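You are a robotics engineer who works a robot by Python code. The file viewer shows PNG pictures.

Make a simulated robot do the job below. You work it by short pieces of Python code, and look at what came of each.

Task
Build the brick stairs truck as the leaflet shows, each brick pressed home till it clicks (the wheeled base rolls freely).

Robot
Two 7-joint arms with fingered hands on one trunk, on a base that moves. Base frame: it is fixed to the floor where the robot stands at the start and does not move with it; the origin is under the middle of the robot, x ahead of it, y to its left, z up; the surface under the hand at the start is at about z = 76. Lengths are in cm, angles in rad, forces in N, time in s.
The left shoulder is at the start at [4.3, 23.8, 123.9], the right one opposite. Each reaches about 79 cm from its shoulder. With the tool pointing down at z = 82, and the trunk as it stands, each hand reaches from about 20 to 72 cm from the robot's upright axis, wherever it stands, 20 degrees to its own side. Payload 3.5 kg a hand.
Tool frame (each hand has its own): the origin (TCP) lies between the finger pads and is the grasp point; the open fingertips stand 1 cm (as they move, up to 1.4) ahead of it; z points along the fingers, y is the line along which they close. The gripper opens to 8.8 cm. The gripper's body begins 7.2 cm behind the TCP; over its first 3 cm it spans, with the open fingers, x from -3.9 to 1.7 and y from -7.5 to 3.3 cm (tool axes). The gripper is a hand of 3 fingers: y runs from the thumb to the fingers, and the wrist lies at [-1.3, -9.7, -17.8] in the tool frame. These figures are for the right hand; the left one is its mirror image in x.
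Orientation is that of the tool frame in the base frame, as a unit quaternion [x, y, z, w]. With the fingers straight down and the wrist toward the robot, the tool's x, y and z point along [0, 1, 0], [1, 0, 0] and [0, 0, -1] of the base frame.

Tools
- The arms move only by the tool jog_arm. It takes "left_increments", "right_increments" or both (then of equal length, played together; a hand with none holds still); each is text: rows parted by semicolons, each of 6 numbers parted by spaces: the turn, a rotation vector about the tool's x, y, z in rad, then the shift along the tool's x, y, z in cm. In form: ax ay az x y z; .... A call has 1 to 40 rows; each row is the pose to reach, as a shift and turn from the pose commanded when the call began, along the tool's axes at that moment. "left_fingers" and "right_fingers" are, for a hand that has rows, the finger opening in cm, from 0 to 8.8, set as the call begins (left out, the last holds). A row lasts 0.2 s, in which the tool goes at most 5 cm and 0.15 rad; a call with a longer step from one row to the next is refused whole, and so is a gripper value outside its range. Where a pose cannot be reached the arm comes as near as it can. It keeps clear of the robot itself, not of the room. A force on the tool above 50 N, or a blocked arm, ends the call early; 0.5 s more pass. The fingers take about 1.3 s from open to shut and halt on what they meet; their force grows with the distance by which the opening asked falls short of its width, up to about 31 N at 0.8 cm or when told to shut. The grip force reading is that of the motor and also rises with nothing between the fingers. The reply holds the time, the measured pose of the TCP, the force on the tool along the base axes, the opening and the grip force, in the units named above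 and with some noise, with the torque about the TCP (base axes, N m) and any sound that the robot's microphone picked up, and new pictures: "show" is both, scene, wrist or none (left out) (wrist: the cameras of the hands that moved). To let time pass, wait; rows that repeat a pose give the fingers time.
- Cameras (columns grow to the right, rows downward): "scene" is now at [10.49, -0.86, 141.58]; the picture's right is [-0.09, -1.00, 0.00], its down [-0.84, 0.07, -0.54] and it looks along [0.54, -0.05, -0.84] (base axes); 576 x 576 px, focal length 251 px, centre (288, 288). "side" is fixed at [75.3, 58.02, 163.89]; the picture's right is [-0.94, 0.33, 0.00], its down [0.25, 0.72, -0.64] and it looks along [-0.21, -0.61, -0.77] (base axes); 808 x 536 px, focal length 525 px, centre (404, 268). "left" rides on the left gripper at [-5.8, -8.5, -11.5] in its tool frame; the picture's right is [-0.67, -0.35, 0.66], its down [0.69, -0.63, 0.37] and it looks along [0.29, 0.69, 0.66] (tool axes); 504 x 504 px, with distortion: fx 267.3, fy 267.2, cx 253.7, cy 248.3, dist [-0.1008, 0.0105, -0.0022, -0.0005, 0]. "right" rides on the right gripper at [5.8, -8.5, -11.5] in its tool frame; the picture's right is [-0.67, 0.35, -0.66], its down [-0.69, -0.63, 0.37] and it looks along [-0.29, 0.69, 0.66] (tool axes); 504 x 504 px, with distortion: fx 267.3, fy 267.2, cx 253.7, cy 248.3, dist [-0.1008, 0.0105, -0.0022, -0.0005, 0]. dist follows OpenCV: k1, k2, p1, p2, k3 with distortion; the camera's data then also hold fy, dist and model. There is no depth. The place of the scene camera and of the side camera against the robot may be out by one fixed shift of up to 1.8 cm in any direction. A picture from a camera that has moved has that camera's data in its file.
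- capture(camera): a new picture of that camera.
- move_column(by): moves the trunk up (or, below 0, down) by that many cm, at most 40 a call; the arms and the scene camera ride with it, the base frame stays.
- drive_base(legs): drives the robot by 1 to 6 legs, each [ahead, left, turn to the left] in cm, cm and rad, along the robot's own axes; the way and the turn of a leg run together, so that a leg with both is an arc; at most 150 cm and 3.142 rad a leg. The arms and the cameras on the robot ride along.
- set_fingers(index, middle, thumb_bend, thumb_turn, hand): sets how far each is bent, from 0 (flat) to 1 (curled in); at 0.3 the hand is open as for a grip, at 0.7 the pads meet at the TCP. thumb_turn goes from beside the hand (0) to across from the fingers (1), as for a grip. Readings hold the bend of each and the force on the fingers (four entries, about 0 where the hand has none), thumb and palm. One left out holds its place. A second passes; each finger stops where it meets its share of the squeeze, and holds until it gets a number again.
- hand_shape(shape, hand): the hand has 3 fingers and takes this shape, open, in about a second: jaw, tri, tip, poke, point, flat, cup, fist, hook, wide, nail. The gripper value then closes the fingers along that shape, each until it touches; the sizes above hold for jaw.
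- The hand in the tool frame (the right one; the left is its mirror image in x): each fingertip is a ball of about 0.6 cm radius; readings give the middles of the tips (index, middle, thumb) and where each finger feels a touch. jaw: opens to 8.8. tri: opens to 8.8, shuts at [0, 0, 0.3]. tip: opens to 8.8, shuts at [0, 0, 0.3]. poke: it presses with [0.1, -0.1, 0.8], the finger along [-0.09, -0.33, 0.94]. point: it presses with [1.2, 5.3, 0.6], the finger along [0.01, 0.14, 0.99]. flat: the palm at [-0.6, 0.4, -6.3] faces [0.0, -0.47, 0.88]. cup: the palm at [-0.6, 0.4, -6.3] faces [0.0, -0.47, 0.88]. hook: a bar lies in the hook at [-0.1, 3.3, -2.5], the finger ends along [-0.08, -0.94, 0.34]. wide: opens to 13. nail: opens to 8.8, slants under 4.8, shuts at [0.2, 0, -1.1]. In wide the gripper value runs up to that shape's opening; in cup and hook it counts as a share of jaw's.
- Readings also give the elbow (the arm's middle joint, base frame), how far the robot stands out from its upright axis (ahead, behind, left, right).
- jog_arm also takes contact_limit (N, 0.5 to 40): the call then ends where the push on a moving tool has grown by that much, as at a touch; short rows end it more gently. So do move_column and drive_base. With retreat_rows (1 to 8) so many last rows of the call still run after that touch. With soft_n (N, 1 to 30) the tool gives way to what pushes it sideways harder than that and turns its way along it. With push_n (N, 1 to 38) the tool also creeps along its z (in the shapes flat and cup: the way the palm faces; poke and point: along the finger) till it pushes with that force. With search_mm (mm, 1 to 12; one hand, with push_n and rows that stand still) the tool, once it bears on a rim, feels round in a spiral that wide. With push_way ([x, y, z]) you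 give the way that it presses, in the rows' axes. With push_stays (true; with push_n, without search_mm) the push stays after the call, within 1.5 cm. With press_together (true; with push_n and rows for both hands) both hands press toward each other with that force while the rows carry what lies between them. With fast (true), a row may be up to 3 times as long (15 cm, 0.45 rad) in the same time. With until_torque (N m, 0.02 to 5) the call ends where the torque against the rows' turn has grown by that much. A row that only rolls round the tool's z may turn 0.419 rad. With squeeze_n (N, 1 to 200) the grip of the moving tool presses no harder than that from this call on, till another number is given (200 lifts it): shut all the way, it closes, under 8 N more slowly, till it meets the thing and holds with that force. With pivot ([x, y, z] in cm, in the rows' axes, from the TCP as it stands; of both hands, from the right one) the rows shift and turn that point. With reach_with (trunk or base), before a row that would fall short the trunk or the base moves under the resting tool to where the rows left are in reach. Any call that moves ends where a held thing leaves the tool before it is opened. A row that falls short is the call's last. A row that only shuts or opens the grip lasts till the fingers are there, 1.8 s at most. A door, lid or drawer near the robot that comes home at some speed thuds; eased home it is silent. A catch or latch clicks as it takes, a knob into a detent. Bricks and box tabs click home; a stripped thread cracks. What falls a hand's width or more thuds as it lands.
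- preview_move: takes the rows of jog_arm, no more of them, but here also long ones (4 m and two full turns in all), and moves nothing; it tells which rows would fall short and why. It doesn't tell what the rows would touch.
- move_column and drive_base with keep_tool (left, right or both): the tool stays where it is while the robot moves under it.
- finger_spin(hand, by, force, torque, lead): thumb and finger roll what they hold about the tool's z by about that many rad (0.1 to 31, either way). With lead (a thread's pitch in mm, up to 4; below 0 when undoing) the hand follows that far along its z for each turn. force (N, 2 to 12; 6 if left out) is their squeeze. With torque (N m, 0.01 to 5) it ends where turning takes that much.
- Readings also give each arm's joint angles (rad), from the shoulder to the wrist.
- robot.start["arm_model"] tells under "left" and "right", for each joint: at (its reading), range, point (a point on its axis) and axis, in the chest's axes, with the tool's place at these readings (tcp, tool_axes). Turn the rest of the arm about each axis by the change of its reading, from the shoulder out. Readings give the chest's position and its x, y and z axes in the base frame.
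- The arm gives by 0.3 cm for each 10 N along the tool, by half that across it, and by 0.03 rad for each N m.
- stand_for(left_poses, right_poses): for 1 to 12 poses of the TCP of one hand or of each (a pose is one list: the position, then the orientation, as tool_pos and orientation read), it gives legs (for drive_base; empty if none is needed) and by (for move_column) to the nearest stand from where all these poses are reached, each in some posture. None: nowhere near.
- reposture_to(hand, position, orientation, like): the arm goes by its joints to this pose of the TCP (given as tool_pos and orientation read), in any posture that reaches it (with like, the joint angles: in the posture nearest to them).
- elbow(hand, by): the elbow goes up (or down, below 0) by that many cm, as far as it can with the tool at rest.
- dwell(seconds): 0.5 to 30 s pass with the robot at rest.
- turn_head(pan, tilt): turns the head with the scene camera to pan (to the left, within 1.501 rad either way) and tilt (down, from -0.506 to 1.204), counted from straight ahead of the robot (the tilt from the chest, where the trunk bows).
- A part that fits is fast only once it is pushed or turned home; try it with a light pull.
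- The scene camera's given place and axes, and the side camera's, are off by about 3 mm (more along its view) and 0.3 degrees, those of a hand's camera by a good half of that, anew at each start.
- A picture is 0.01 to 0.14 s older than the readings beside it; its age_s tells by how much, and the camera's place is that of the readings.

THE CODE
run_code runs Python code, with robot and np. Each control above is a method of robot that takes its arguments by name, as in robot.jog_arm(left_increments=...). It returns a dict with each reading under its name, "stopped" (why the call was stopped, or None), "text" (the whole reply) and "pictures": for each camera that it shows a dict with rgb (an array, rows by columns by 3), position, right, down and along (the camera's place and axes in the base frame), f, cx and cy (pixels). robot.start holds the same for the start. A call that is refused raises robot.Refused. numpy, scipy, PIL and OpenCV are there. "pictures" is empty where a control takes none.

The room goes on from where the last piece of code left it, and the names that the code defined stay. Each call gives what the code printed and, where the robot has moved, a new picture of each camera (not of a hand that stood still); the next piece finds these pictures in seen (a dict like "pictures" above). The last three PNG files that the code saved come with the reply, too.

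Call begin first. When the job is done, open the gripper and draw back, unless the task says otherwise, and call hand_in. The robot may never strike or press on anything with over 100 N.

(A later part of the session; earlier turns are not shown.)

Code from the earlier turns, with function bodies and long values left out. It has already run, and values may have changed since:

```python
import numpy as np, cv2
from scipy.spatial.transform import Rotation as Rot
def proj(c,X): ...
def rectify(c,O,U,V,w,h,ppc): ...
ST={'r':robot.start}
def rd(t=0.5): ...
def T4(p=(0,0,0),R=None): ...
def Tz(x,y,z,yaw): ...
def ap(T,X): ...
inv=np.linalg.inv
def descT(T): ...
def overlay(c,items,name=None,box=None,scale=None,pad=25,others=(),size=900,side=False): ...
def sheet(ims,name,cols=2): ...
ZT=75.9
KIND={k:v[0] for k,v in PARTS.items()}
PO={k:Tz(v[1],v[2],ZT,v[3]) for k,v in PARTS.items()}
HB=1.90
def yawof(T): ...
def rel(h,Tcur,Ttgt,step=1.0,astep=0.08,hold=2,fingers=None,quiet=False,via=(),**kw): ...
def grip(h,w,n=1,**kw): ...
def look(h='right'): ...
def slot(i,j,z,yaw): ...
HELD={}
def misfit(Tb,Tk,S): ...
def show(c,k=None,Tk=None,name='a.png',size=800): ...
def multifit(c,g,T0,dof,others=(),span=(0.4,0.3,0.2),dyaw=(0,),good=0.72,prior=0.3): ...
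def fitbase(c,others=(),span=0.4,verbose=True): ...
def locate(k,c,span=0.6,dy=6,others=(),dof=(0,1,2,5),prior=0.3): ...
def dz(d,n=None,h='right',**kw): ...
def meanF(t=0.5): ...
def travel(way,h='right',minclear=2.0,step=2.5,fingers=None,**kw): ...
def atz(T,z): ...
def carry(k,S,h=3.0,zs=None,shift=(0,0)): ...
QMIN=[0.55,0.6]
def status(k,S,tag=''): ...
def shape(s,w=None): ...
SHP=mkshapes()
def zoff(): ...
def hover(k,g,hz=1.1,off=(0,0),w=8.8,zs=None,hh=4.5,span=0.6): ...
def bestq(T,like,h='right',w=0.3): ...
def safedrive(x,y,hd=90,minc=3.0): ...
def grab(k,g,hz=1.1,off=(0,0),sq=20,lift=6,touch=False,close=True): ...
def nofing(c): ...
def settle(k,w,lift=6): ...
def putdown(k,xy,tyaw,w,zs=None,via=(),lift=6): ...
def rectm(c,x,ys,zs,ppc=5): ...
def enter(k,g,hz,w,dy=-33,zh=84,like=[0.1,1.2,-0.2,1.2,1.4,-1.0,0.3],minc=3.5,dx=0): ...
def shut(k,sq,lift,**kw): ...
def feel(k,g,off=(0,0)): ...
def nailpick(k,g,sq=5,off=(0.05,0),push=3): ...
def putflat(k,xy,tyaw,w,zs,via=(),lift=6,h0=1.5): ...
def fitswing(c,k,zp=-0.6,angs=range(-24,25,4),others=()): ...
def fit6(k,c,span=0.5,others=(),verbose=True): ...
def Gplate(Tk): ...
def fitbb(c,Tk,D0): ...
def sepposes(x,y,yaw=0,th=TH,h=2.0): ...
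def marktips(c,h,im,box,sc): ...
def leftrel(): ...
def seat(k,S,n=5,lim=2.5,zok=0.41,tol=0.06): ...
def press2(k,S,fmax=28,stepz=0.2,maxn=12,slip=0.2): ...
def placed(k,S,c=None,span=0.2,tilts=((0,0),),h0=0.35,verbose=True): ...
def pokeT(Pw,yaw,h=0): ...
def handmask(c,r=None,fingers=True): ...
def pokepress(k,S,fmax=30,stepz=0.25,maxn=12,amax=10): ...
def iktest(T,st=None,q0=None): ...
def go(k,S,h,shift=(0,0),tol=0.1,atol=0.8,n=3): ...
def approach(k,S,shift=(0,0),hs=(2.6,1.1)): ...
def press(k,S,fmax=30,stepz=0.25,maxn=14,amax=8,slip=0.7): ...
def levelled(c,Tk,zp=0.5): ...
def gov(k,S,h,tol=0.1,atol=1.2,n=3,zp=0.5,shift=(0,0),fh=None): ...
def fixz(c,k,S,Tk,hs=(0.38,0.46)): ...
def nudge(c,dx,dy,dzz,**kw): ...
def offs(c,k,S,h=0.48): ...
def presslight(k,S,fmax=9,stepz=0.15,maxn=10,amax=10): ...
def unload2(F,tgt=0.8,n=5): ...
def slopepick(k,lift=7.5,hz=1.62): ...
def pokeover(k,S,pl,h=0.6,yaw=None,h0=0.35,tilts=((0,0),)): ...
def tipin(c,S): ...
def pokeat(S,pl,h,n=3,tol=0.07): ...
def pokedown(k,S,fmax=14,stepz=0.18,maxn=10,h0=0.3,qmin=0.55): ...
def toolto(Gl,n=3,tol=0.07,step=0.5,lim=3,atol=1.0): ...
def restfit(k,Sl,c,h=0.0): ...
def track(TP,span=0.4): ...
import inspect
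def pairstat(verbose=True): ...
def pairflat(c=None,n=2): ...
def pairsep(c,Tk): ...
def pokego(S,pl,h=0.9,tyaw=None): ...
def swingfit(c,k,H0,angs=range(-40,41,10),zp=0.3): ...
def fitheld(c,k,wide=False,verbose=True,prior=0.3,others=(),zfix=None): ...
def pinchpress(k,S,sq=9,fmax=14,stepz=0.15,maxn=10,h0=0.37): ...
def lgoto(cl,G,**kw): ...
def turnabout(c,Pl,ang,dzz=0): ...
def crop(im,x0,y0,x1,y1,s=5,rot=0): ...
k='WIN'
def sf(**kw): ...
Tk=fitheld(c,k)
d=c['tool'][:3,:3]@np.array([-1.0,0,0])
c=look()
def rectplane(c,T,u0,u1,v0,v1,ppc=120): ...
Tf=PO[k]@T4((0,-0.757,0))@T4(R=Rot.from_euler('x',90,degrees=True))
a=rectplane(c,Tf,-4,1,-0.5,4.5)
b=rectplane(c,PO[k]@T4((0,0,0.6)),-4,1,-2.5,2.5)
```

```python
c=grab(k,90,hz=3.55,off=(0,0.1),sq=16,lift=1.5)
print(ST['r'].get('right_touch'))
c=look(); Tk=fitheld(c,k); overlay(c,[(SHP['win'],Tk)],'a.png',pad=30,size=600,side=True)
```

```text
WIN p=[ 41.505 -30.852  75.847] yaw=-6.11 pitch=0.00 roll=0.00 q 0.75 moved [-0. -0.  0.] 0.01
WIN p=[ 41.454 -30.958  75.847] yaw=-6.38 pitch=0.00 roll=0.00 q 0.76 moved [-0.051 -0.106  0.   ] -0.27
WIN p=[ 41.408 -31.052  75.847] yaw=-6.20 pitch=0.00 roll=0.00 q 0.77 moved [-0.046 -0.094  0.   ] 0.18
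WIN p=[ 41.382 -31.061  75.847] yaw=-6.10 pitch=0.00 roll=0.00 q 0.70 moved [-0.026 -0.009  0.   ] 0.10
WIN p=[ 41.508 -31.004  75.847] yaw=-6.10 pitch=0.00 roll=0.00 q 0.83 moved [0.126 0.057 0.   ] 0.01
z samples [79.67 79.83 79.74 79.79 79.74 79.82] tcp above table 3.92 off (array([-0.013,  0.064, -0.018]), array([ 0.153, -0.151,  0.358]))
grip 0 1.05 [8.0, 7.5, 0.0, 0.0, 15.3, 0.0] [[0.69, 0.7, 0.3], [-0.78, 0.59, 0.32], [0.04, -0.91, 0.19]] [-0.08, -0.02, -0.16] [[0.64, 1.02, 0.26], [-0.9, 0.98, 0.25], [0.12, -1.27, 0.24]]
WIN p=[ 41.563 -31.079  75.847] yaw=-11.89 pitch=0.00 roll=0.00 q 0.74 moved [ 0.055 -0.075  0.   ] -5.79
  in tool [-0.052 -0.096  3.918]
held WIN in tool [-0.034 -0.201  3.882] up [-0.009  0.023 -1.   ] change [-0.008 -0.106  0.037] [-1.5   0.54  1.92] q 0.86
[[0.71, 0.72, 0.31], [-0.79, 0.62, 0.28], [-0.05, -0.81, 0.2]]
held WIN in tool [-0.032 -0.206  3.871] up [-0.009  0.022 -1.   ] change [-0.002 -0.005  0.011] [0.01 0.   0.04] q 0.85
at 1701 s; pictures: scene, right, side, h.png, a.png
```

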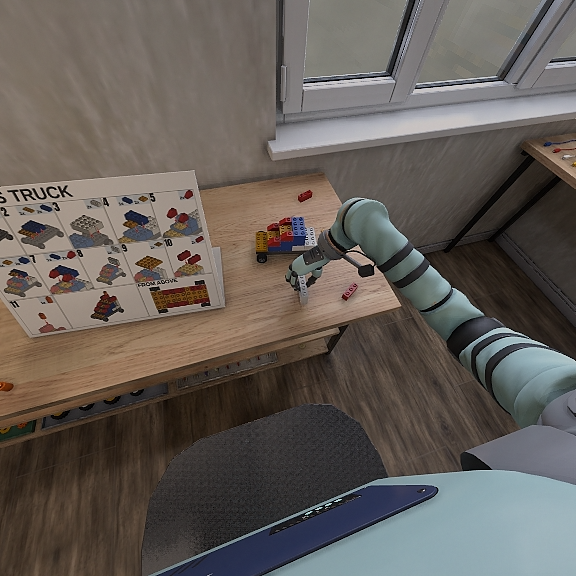

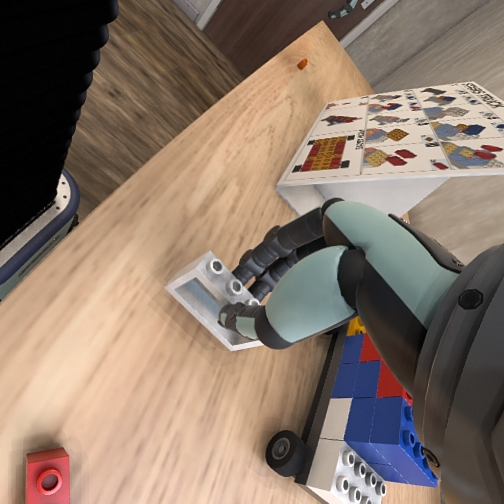

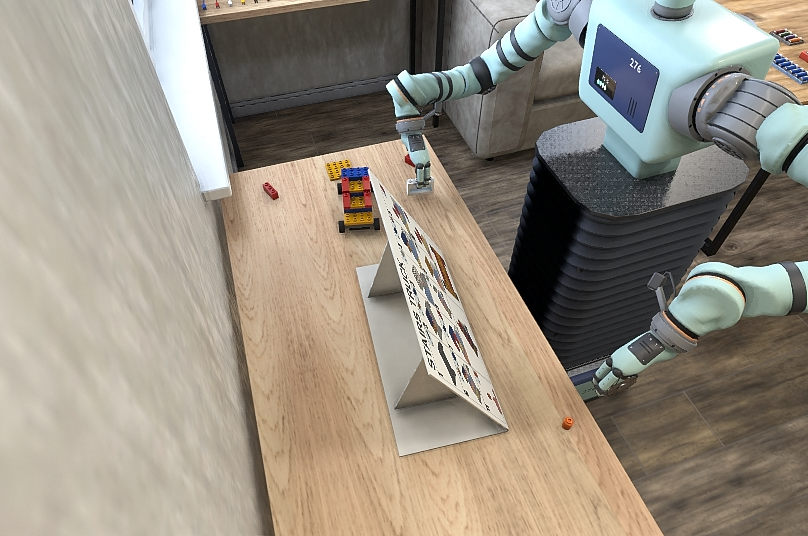

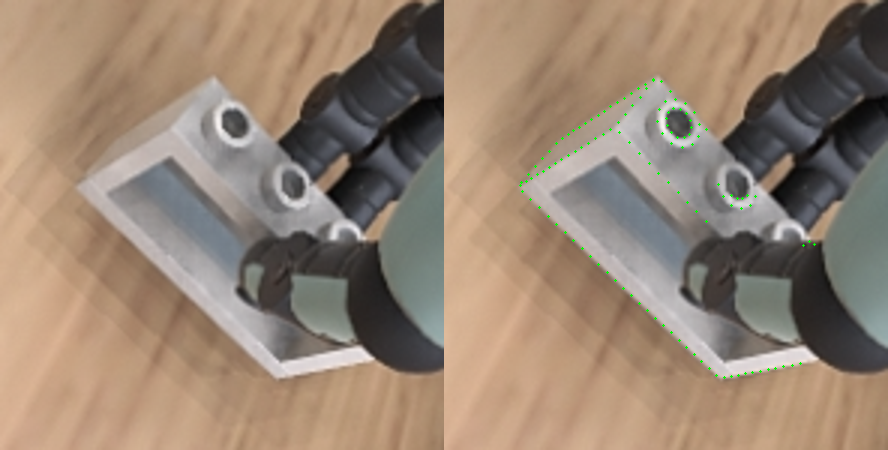

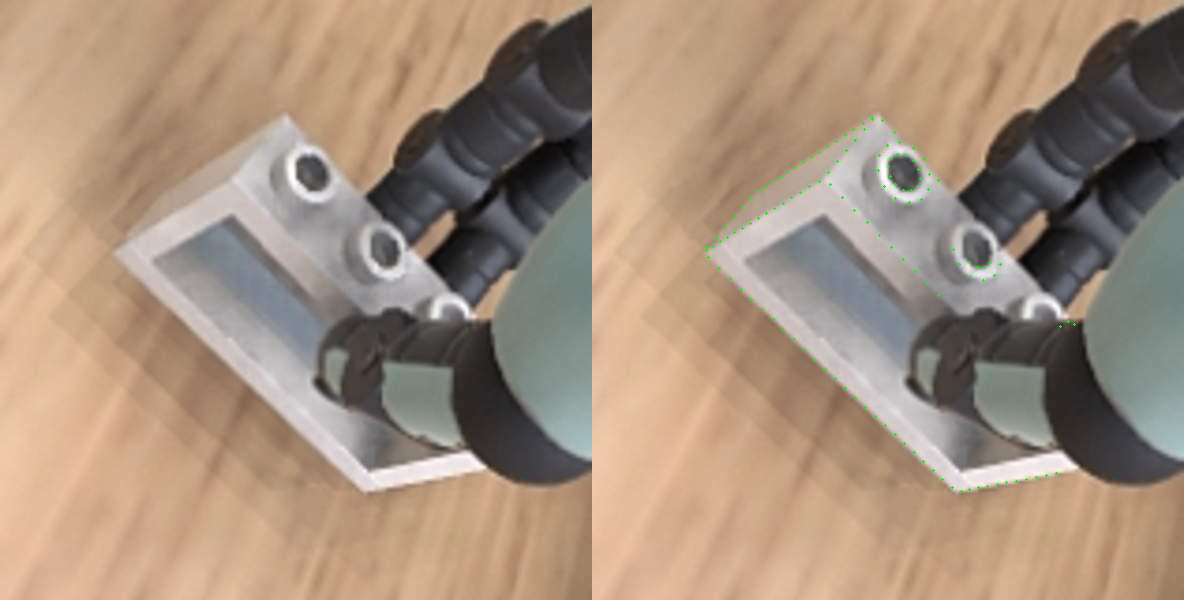

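```python
S=slot(9,1.5,HB,90)
carry(k,S,2.5,zs=91,shift=(0.3,0))
c=look(); Tk=fitheld(c,k); Tb=fitbase(c,[(SHP[KIND[k]],Tk)]); print(misfit(Tb,Tk,S),ST['r'].get('right_touch')); show(c,k,Tk)
```

```text
path: leaflet 14.0 wall 29.3 table 18.1 ikerr 0.00 q [ 0.89  0.69 -0.28  1.16  1.99 -1.84 -0.57]
travel -> [55.25, -38.81, 87.25] F [-0.1, -0.9, -0.7] q [ 0.87  0.63 -0.18  1.18  1.94 -1.93 -0.53] clear [19.9, 16.0, 29.4, 17.5] 
held WIN in tool [-0.028 -0.233  3.857] up [-0.017  0.027 -0.999] change [-0.003 -0.028  0.013] [-0.3   0.42  0.86] q 0.79
base p=[ 56.808 -31.579  78.941] yaw=-103.29 pitch=0.00 roll=0.00 q 0.63 moved [0.029 0.057 0.029]
  misfit [0.445 0.133 2.6  ] [-0.1  -0.13  1.09]
held WIN in tool [-0.027 -0.235  3.853] up [-0.016  0.027 -1.   ] change [-0.    -0.002  0.004] [ 0.01 -0.02 -0.02] q 0.80
base p=[ 56.806 -31.579  78.942] yaw=-103.28 pitch=0.00 roll=0.00 q 0.64 moved [-0.002  0.     0.   ]
(array([0.447, 0.133, 2.604]), array([-0.082, -0.12 ,  1.062])) [[0.74, 0.71, 0.27], [-0.9, 0.6, 0.35], [-0.09, -0.94, 0.23]]
at 1704 s; pictures: scene, right, side, a.png
```

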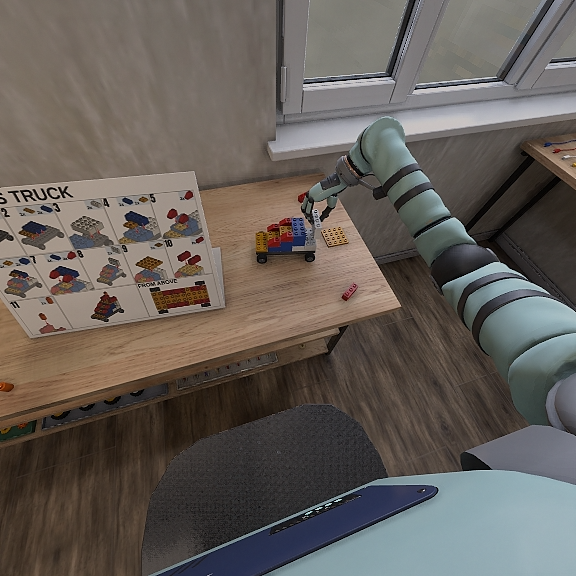

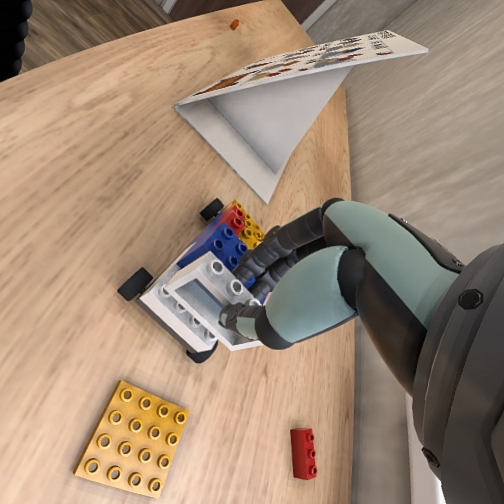

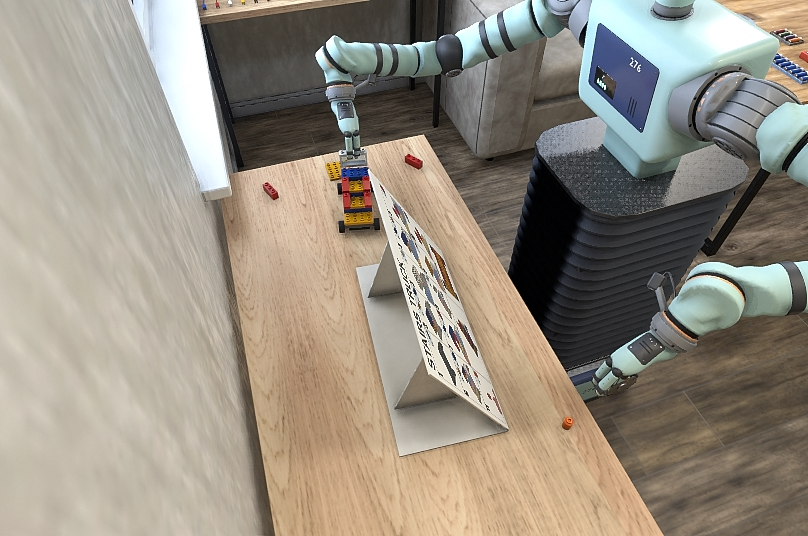

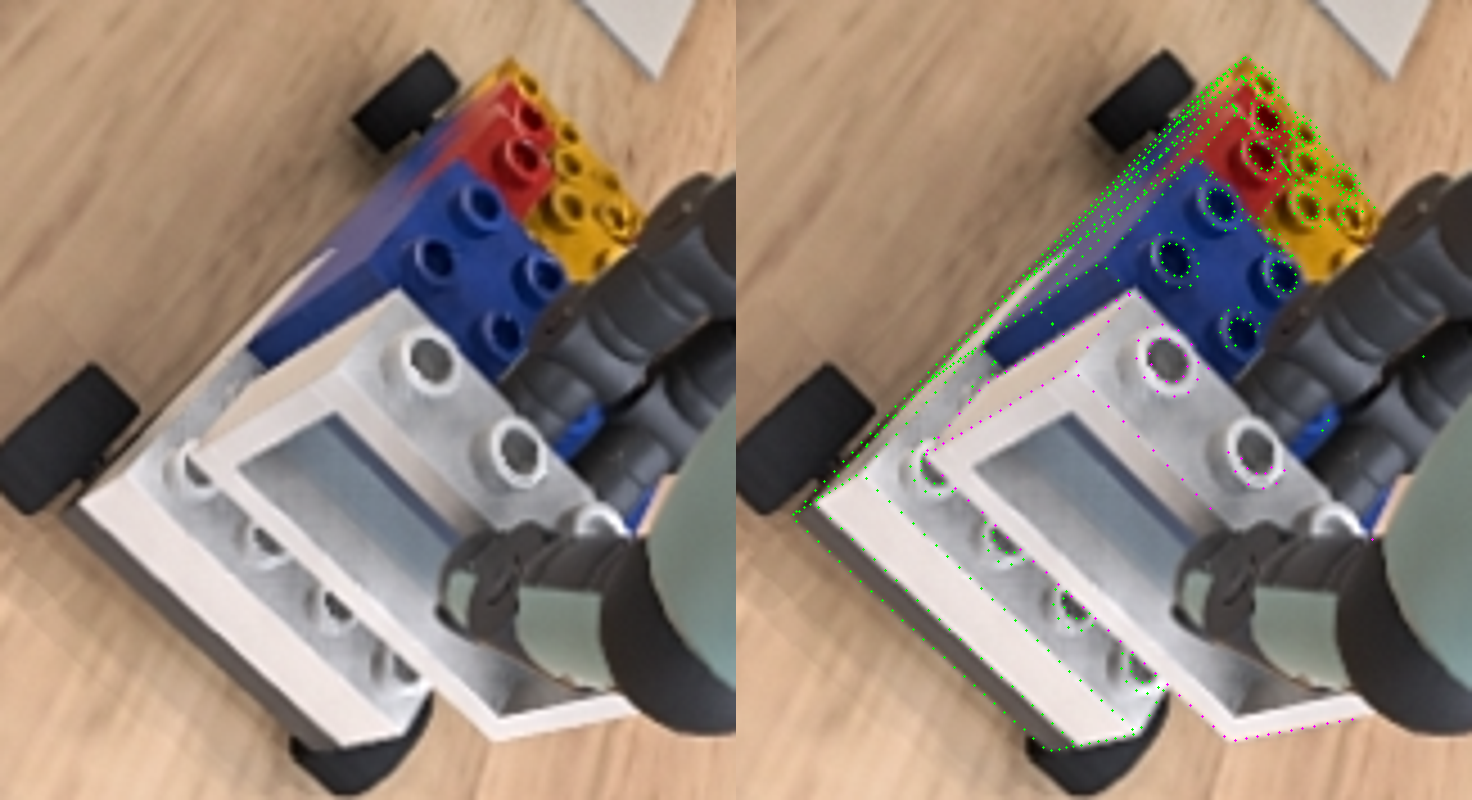

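```python
QMIN[1]=0.52
c,Tk,Tb=go(k,S,1.3,tol=0.12,atol=0.8,n=2)
c,Tk,Tb=go(k,S,0.7,tol=0.05,atol=0.6,n=4)
F=meanF(); show(c,k,Tk)
```

```text
go [0.445 0.134 2.599] [-0.1  -0.14  1.08] q 0.79 0.63
  go [0.087 0.007 1.297] [-0.81 -0.38  4.21] q 0.79 0.63
  go [ 0.005 -0.081  1.31 ] [-0.51 -0.03  1.98] q 0.81 0.67
  go [ 0.005 -0.081  1.312] [-0.51 -0.02  1.96] q 0.81 0.67
  go [ 0.004 -0.129  0.581] [ 0.2   0.51 -1.68] q 0.77 0.69
  go [-0.447  0.253  0.256] [ 0.79 -0.26 -2.17] q 0.45 0.67
Traceback (most recent call last):
  File "code247", line 3, in <module>
    c,Tk,Tb=go(k,S,0.7,tol=0.05,atol=0.6,n=4)
            ~~^^^^^^^^^^^^^^^^^^^^^^^^^^^^^^^
  File "code128", line 6, in go
    assert ST['qk']>QMIN[0] and ST['qb']>QMIN[1],'poor fit'
           ^^^^^^^^^^^^^^^^^^^^^^^^^^^^^^^^^^^^^
AssertionError: poor fit
at 1708 s; pictures: scene, right, side
```

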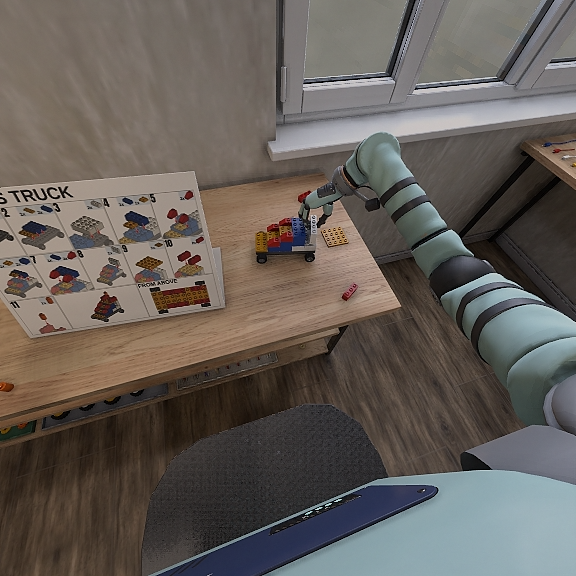

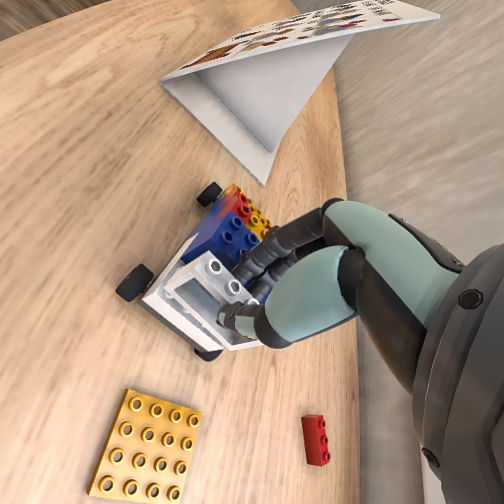

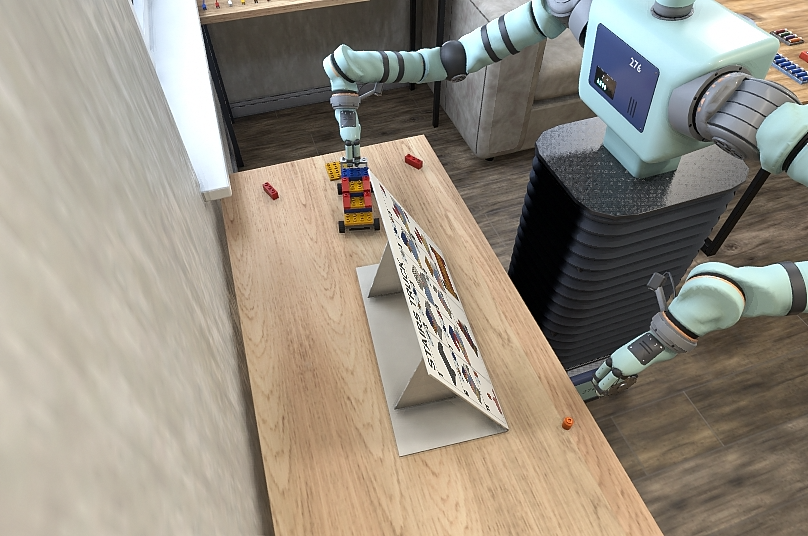

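```python
HW=np.eye(4); HW[:3,:3]=np.diag([-1,1,-1.]); HW[:3,3]=(-0.03,-0.22,3.86)
def refit(c,k,H0,yaws=(-6,-3,0,3,6),rolls=(0,),dof=range(6),zp=0.3):
    cc=nofing(c); res=[]
    for yw in yaws:
      for ro in rolls:
        Hs=T4((0,0,zp))@T4(R=Rot.from_euler('xz',[ro,yw],degrees=True))@T4((0,0,-zp))@H0
        T,q=multifit(cc,SHP[KIND[k]],c['tool']@Hs,dof,(),span=(0.15,0.15,0.1)); res.append((q,T))
    res.sort(key=lambda a:-a[0])
    for q,T in res[:3]:
        H=inv(c['tool'])@T; print('  q %.2f'%q,H[:3,3],'up',H[:3,2],'x',H[:3,0])
    HELD[k]=inv(c['tool'])@res[0][1]; ST['qk']=res[0][0]; return res[0][1]
c=look(); Tk=refit(c,k,HW,rolls=(-2,2)); Tb=fitbase(c,[(SHP[KIND[k]],Tk)]); print(misfit(Tb,Tk,S)); F=meanF(); print(ST['r'].get('right_touch'),ST['r']['right_fingertips'])
overlay(c,[(SHP['win'],Tk)],'a.png',pad=25,size=750,side=True)
```

```text
q 0.74 [ 0.02  -0.24   3.856] up [-0.004  0.013 -1.   ] x [-0.998 -0.056  0.003]
  q 0.74 [ 0.02  -0.239  3.857] up [-0.004  0.013 -1.   ] x [-0.998 -0.056  0.003]
  q 0.74 [ 0.02  -0.239  3.856] up [-0.004  0.013 -1.   ] x [-0.998 -0.056  0.003]
base p=[ 56.802 -31.424  78.935] yaw=-103.27 pitch=0.00 roll=0.00 q 0.68 moved [0.001 0.001 0.   ]
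(array([-0.047,  0.157,  0.746]), array([ 1.871,  0.536, -4.954]))
  F [-0.23, -0.19, -0.27] M [0.0, 0.0, 0.0] fingers [8.3, 7.6, 0.0, 0.0, 15.8, 0.1] 
[[0.64, 0.58, 0.26], [-0.81, 0.52, 0.26], [0.1, -1.03, 0.2]] [[0.69, 1.03, 0.28], [-0.77, 0.9, 0.33], [0.08, -1.28, 0.21]]
at 1709 s; pictures: scene, side, a.png
```

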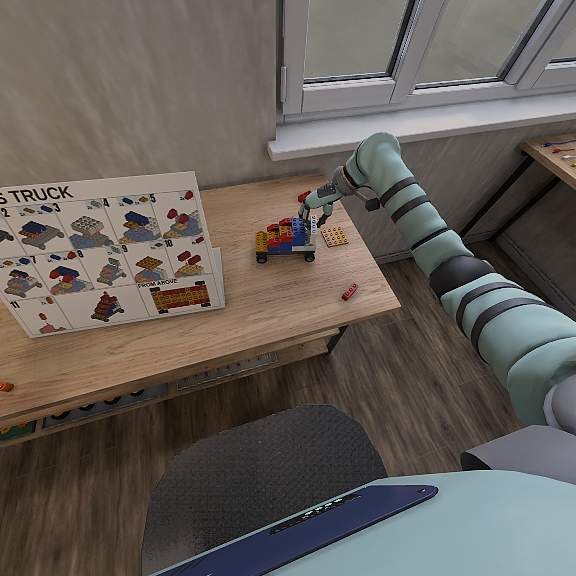

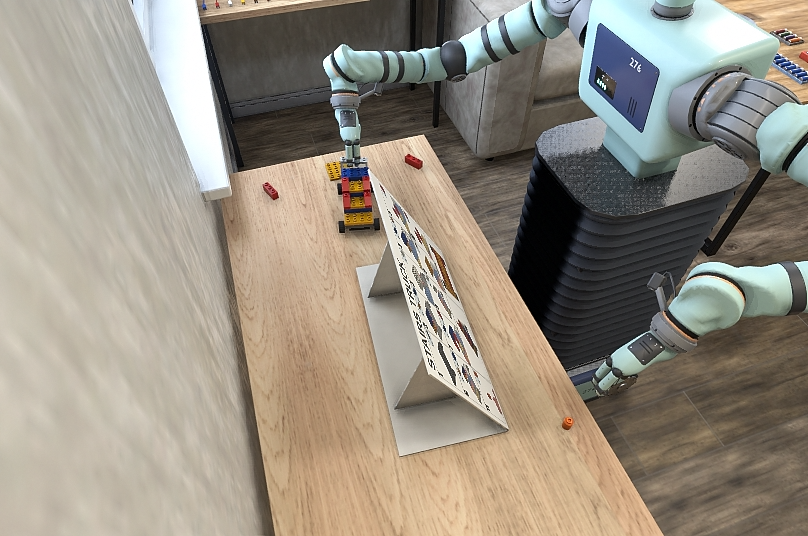

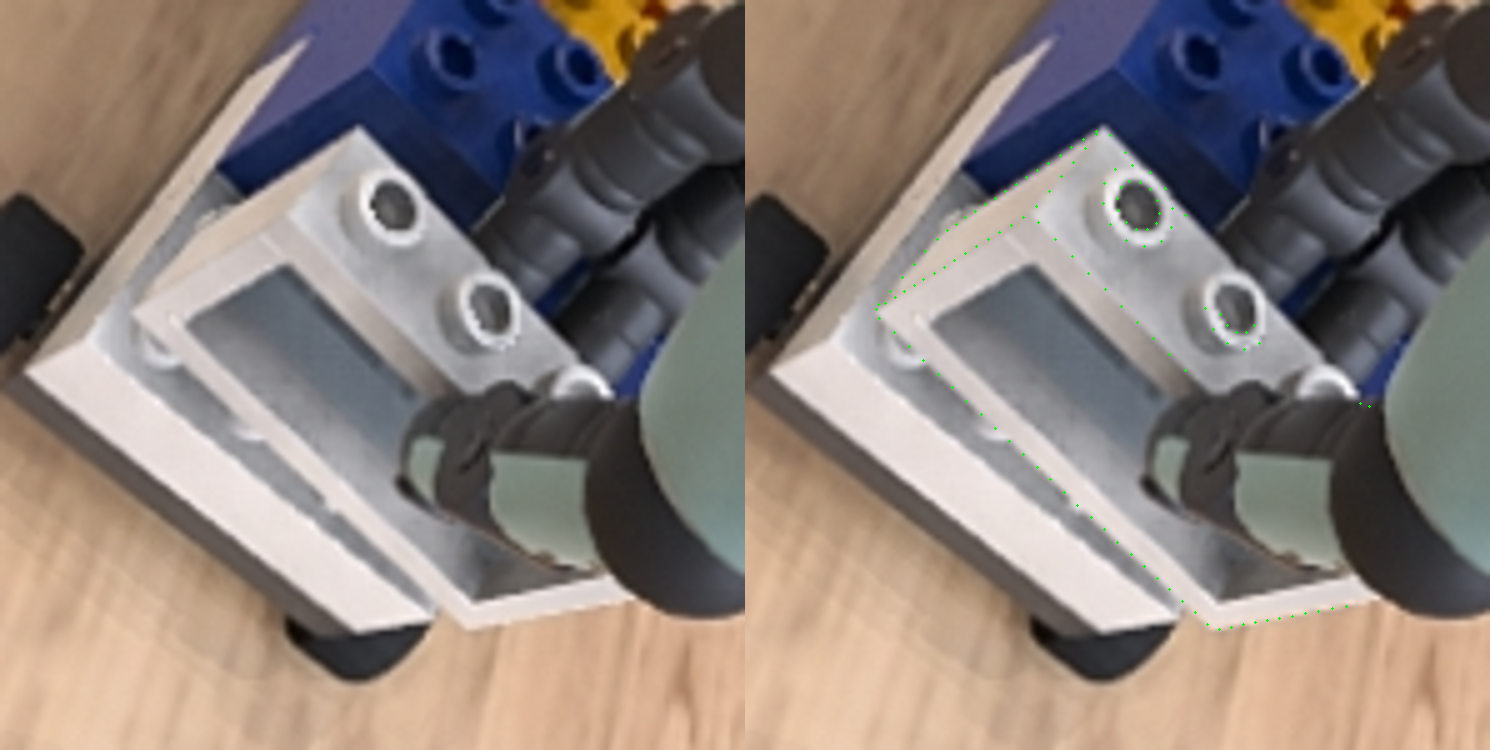

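```python
def hyaw(k): H=HELD[k]; return np.degrees(np.arctan2(-H[1,0],-H[0,0]))
for i in range(5):
    rd(); c=look(); Tk=refit(c,k,HELD[k],yaws=(-2,2)) ; print('yaw %.1f'%hyaw(k),ST['r']['right_bend'],ST['r']['right_finger forces'],ST['r']['right_width'])
```

```text
q 0.75 [ 0.022 -0.233  3.866] up [-0.005  0.013 -1.   ] x [-0.998 -0.062  0.004]
  q 0.75 [ 0.022 -0.233  3.867] up [-0.005  0.013 -1.   ] x [-0.998 -0.062  0.004]
yaw 3.6 [0.67, 0.67, 0.64, 1.0] [8.3, 7.5, 0.0, 0.1, 15.8, 0.0] 0.95
  q 0.75 [ 0.022 -0.234  3.866] up [-0.005  0.013 -1.   ] x [-0.998 -0.061  0.004]
  q 0.75 [ 0.022 -0.234  3.866] up [-0.005  0.013 -1.   ] x [-0.998 -0.061  0.004]
yaw 3.5 [0.67, 0.67, 0.64, 1.0] [8.3, 7.5, 0.0, 0.0, 15.8, 0.1] 0.95
  q 0.72 [ 0.019 -0.238  3.861] up [-0.004  0.013 -1.   ] x [-0.999 -0.054  0.004]
  q 0.72 [ 0.019 -0.238  3.861] up [-0.004  0.013 -1.   ] x [-0.999 -0.054  0.004]
yaw 3.1 [0.67, 0.67, 0.64, 1.0] [7.9, 8.1, 0.0, 0.0, 15.9, 0.0] 0.93
  q 0.73 [ 0.017 -0.235  3.872] up [-0.008  0.015 -1.   ] x [-0.999 -0.041  0.007]
  q 0.73 [ 0.017 -0.235  3.872] up [-0.008  0.015 -1.   ] x [-0.999 -0.041  0.007]
yaw 2.3 [0.67, 0.67, 0.64, 1.0] [7.9, 8.2, 0.1, 0.1, 15.9, 0.0] 0.93
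  q 0.73 [ 0.018 -0.235  3.872] up [-0.008  0.015 -1.   ] x [-0.999 -0.041  0.007]
  q 0.73 [ 0.018 -0.235  3.872] up [-0.008  0.015 -1.   ] x [-0.999 -0.041  0.007]
yaw 2.3 [0.67, 0.67, 0.64, 1.0] [7.8, 8.2, 0.1, 0.0, 15.9, 0.1] 0.93
at 1711 s; pictures: scene, side
```

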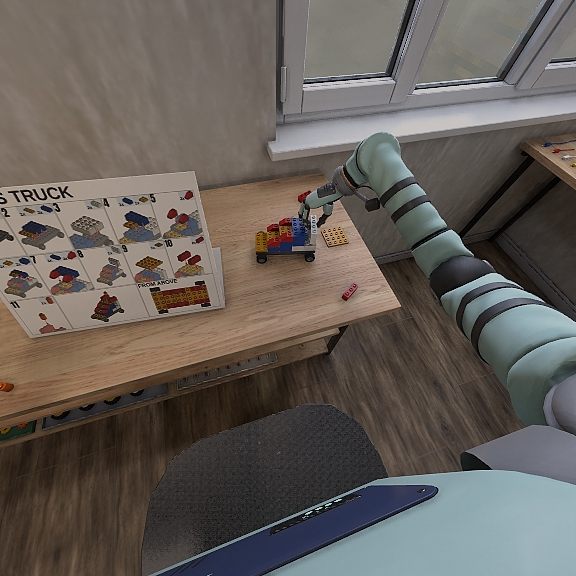

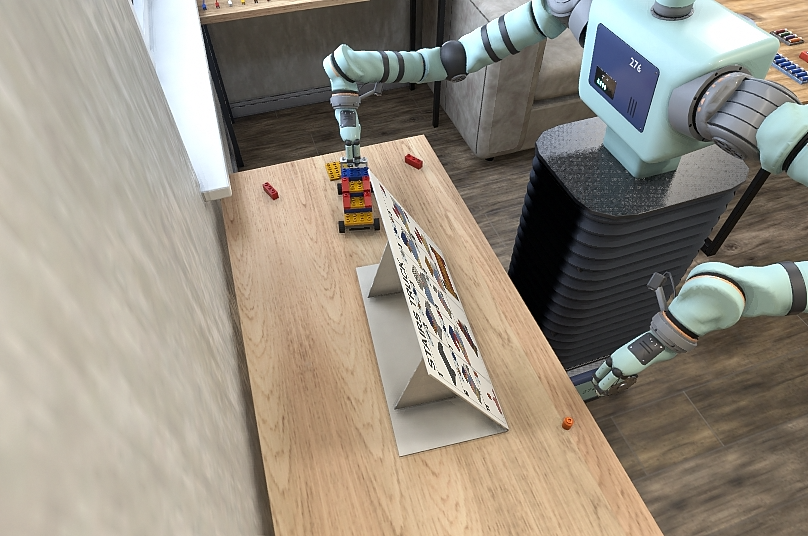

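```python
_fitheldL=fitheld; MULTI={}
def fitheld(c,k,wide=False,verbose=True,prior=0.3,others=(),zfix=None):
    if k not in MULTI: return _fitheldL(c,k,wide,verbose,prior,others,zfix)
    cc=nofing(c); res=[]; H0=HELD[k]; zp=0.3
    for yw in (0,-3,3):
        Hs=T4((0,0,zp))@T4(R=Rot.from_euler('z',yw,degrees=True))@T4((0,0,-zp))@H0
        T,q=multifit(cc,SHP[KIND[k]],c['tool']@Hs,MULTI[k],others,span=(0.12,0.12,0.08 if 2 in MULTI[k] else 0))
        H=inv(c['tool'])@T
        if np.linalg.norm(H[:3,3]-H0[:3,3])>0.45: q-=0.3
        res.append((q,T))
        if q>0.76: break
    q,T=max(res,key=lambda a:a[0]); ST['qk']=q
    if q>0.55: HELD[k]=inv(c['tool'])@T
    H=HELD[k]
    if verbose: print('held',k,H[:3,3],'up',H[:3,2],'x',H[:3,0],'q %.2f'%q)
    return c['tool']@H
MULTI[k]=range(6)
c,Tk,Tb=go(k,S,0.68,tol=0.05,atol=1.0,n=4)
r=dz(0.5,8,contact_limit=1.8); F=meanF(); c,Tk,dp,da=status(k,S)
overlay(c,[(SHP['win'],Tk)],'a.png',pad=25,size=750,side=True)
```

```text
go [-0.038  0.154  0.752] [ 1.65  0.42 -4.13] q 0.73 0.68
  go [-0.032 -0.017  0.688] [-0.13  0.38 -0.1 ] q 0.77 0.63
  >> ["stopped in row 6 (right hand): the force on the tool changed by as much as was asked; the commanded pose now lies on the row's line, as far along as the tool got"]
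  F [0.06, 0.16, -0.11] M [-0.03, 0.01, 0.02] fingers [7.2, 8.8, 0.1, 0.1, 16.0, 0.1] 
    misfit [0.225 0.043 0.554] [-0.48 -0.01  3.32] held [-0.03  -0.246  3.859] q 0.73 0.62
at 1714 s; pictures: scene, right, side, a.png
```

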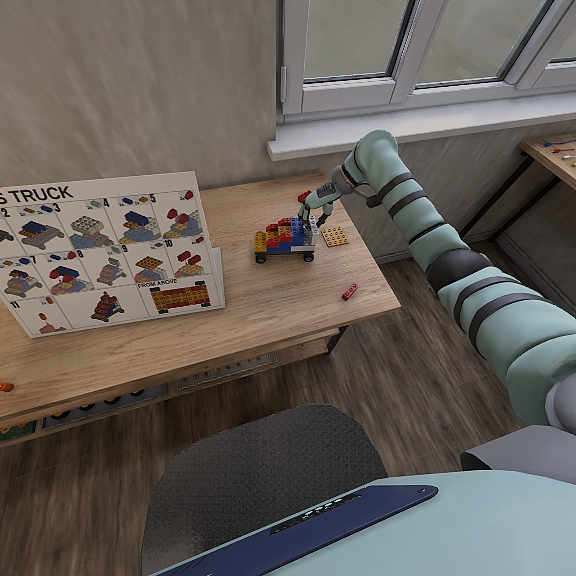

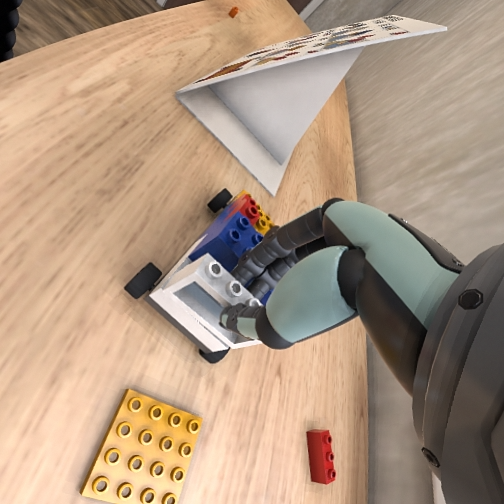

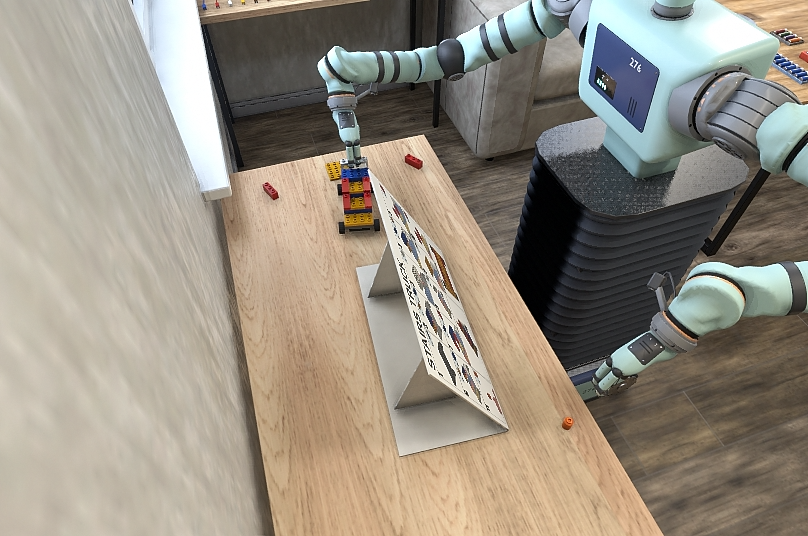

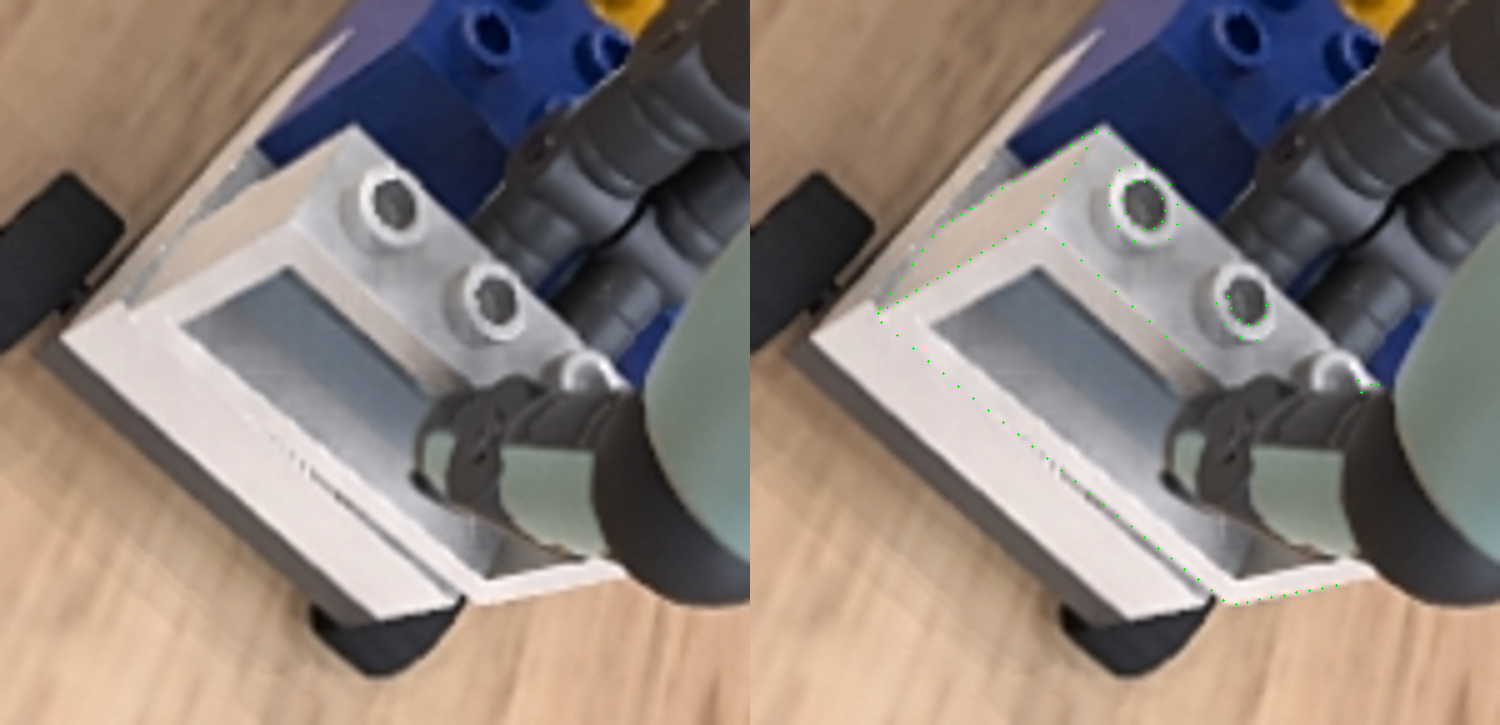

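```python
r=nudge(c,0.3,0,0.8); dz(-5,5)
Tt=Tz(43,-31,ZT+0.6,-10); G=Tt@inv(HELD[k])
r=travel([atz(G,91),G]); c=look(); Tk=fitheld(c,k); print(descT(Tk))
r=rel('right',c['tool'],Tz(Tk[0,3],Tk[1,3],ZT+0.3,yawof(Tk))@inv(Tk)@c['tool'],step=0.3,quiet=True)
r=dz(0.7,10,contact_limit=1.8); F=meanF()
c=look(); Tk=fitheld(c,k); print(descT(Tk))
r=grip('right',3.4,3); r=dz(-1,3); r=dz(-3,3)
PO[k]=Tz(Tk[0,3],Tk[1,3],ZT,yawof(Tk)); c=look(); locate(k,c); overlay(c,[(SHP['win'],PO[k])],'a.png',pad=25,size=500,side=True)
shape('tip',8.8)
c=hover(k,0,hz=2.2,w=8.8,zs=85,hh=4.5)
```

```text
path: leaflet 12.6 wall 33.4 table 12.7 ikerr 0.00 q [ 0.45  0.52 -0.21  1.76  1.69 -1.79 -0.32]
travel -> [42.97, -30.79, 80.34] F [0.0, 0.0, -1.0] q [ 0.47  0.56 -0.26  1.77  1.69 -1.74 -0.31] clear [12.6, 16.0, 41.9, 13.1] 
held WIN [-0.004 -0.23   3.876] up [-0.009  0.018 -1.   ] x [-1.    -0.024  0.009] q 0.85
p=[ 42.936 -31.263  76.518] yaw=-12.59 pitch=-0.17 roll=-0.06
  >> ["stopped in row 6 (right hand): the force on the tool changed by as much as was asked; the commanded pose now lies on the row's line, as far along as the tool got"]
  F [-0.53, -0.11, 1.71] M [-0.04, 0.03, 0.0] fingers [7.6, 7.9, 0.1, 0.1, 15.9, 0.0] 
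held WIN [-0.005 -0.234  3.879] up [-0.011  0.022 -1.   ] x [-1.    -0.024  0.011] q 0.86
p=[ 43.029 -30.926  75.882] yaw=-12.69 pitch=-0.12 roll=-0.29
WIN p=[ 43.057 -30.922  75.877] yaw=-12.45 pitch=0.00 roll=0.00 q 0.88 moved [0.027 0.003 0.03 ] 0.24
path: leaflet 13.1 wall 41.0 table 15.4 ikerr 0.00 q [ 0.3   0.14 -0.27  2.12  0.53 -2.07  1.24]
travel -> [42.99, -30.84, 82.83] F [0.3, 0.5, -0.3] q [ 0.34  0.25 -0.35  2.12  0.63 -2.11  1.39] clear [15.3, 18.0, 41.1, 15.6] 
WIN p=[ 42.954 -30.807  75.847] yaw=-12.60 pitch=0.00 roll=0.00 q 0.70 moved [-0.103  0.115  0.   ] -0.14
at 1732 s; pictures: scene, right, side, a.png, h.png
```

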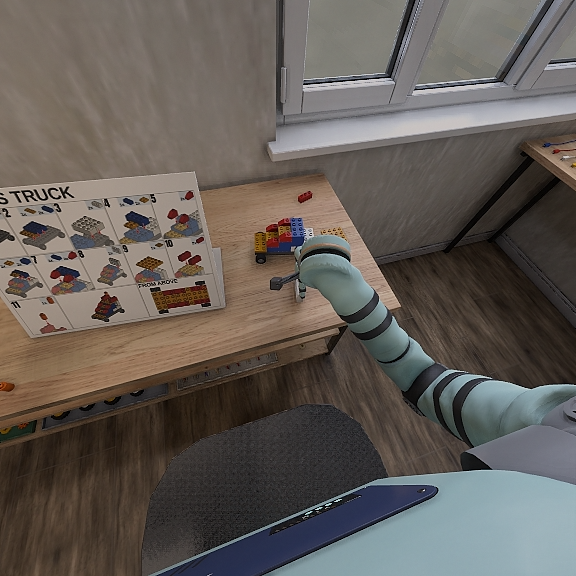

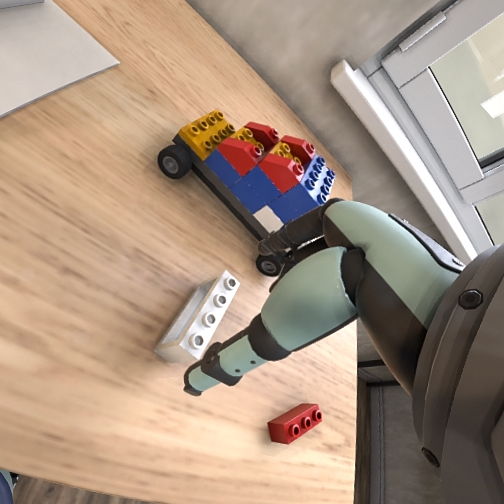

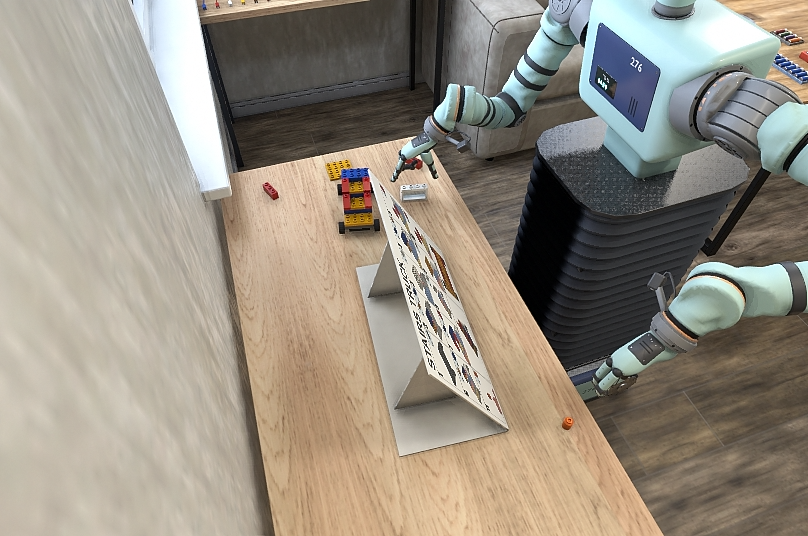

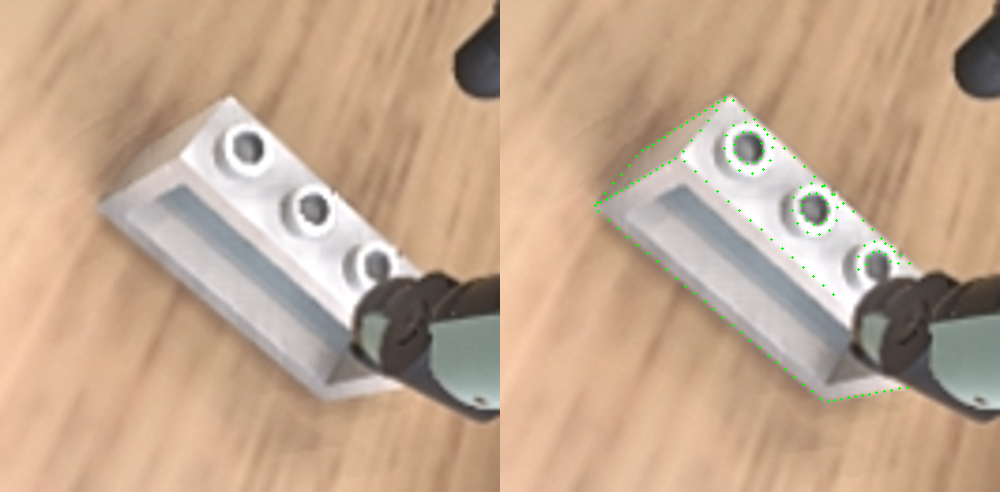

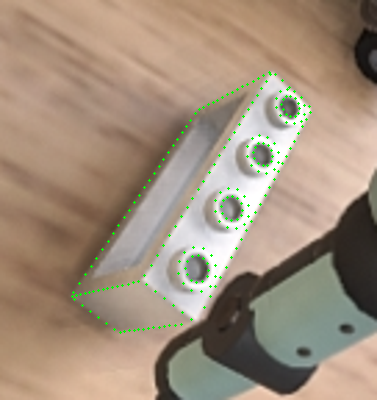

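```python
print(rd()['right_fingertips'])
MULTI.pop(k)
c=grab(k,0,hz=2.5,sq=10,lift=1.5)
print(ST['r'].get('right_touch'),ST['r']['right_fingertips'])
MULTI[k]=range(6)
c=look(); Tk=fitheld(c,k); overlay(c,[(SHP['win'],Tk)],'a.png',pad=30,size=600,side=True)
```

```text
[[-0.02, 4.78, 0.16], [-0.86, -0.34, -4.05], [0.13, -4.99, 0.04]]
WIN p=[ 42.942 -30.834  75.847] yaw=-12.74 pitch=0.00 roll=0.00 q 0.68 moved [-0.012 -0.026  0.   ] -0.14
WIN p=[ 42.914 -30.942  75.847] yaw=-12.78 pitch=0.00 roll=0.00 q 0.71 moved [-0.027 -0.109  0.   ] -0.04
WIN p=[ 43.001 -30.984  75.847] yaw=-12.65 pitch=0.00 roll=0.00 q 0.59 moved [ 0.087 -0.042  0.   ] 0.13
WIN p=[ 42.88  -30.897  75.847] yaw=-12.68 pitch=0.00 roll=0.00 q 0.61 moved [-0.121  0.087  0.   ] -0.03
z samples [78.62 78.65 78.56 78.81 78.48 78.72] tcp above table 2.79 off (array([-0.018,  0.042,  0.056]), array([-0.101,  0.062, -0.229]))
grip 7 7.09 [8.1, 0.0, 0.0, 0.2, 7.8, 0.1] [[0.29, 3.18, -1.32], None, [0.09, -3.12, 0.27]] [-0.2, -0.11, 0.79] [[-0.14, 3.69, 0.5], [-0.74, -0.21, -4.9], [0.12, -3.57, 0.37]]
WIN p=[ 42.917 -30.907  75.847] yaw=-13.60 pitch=0.00 roll=0.00 q 0.61 moved [ 0.037 -0.01   0.   ] -0.92
  in tool [0.038 0.015 2.794]
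held WIN in tool [0.024 0.12  2.831] up [-0.001 -0.021 -1.   ] change [ 0.105 -0.012 -0.037] [ 0.21 -1.23  0.32] q 0.73
[[0.18, 3.17, -1.32], None, [0.06, -3.26, 0.34]] [[-0.14, 3.69, 0.5], [-0.74, -0.21, -4.9], [0.12, -3.57, 0.37]]
held WIN [0.025 0.119 2.829] up [-0.001 -0.021 -1.   ] x [-0.015  1.    -0.021] q 0.73
at 1743 s; pictures: scene, right, side, h.png, a.png
```

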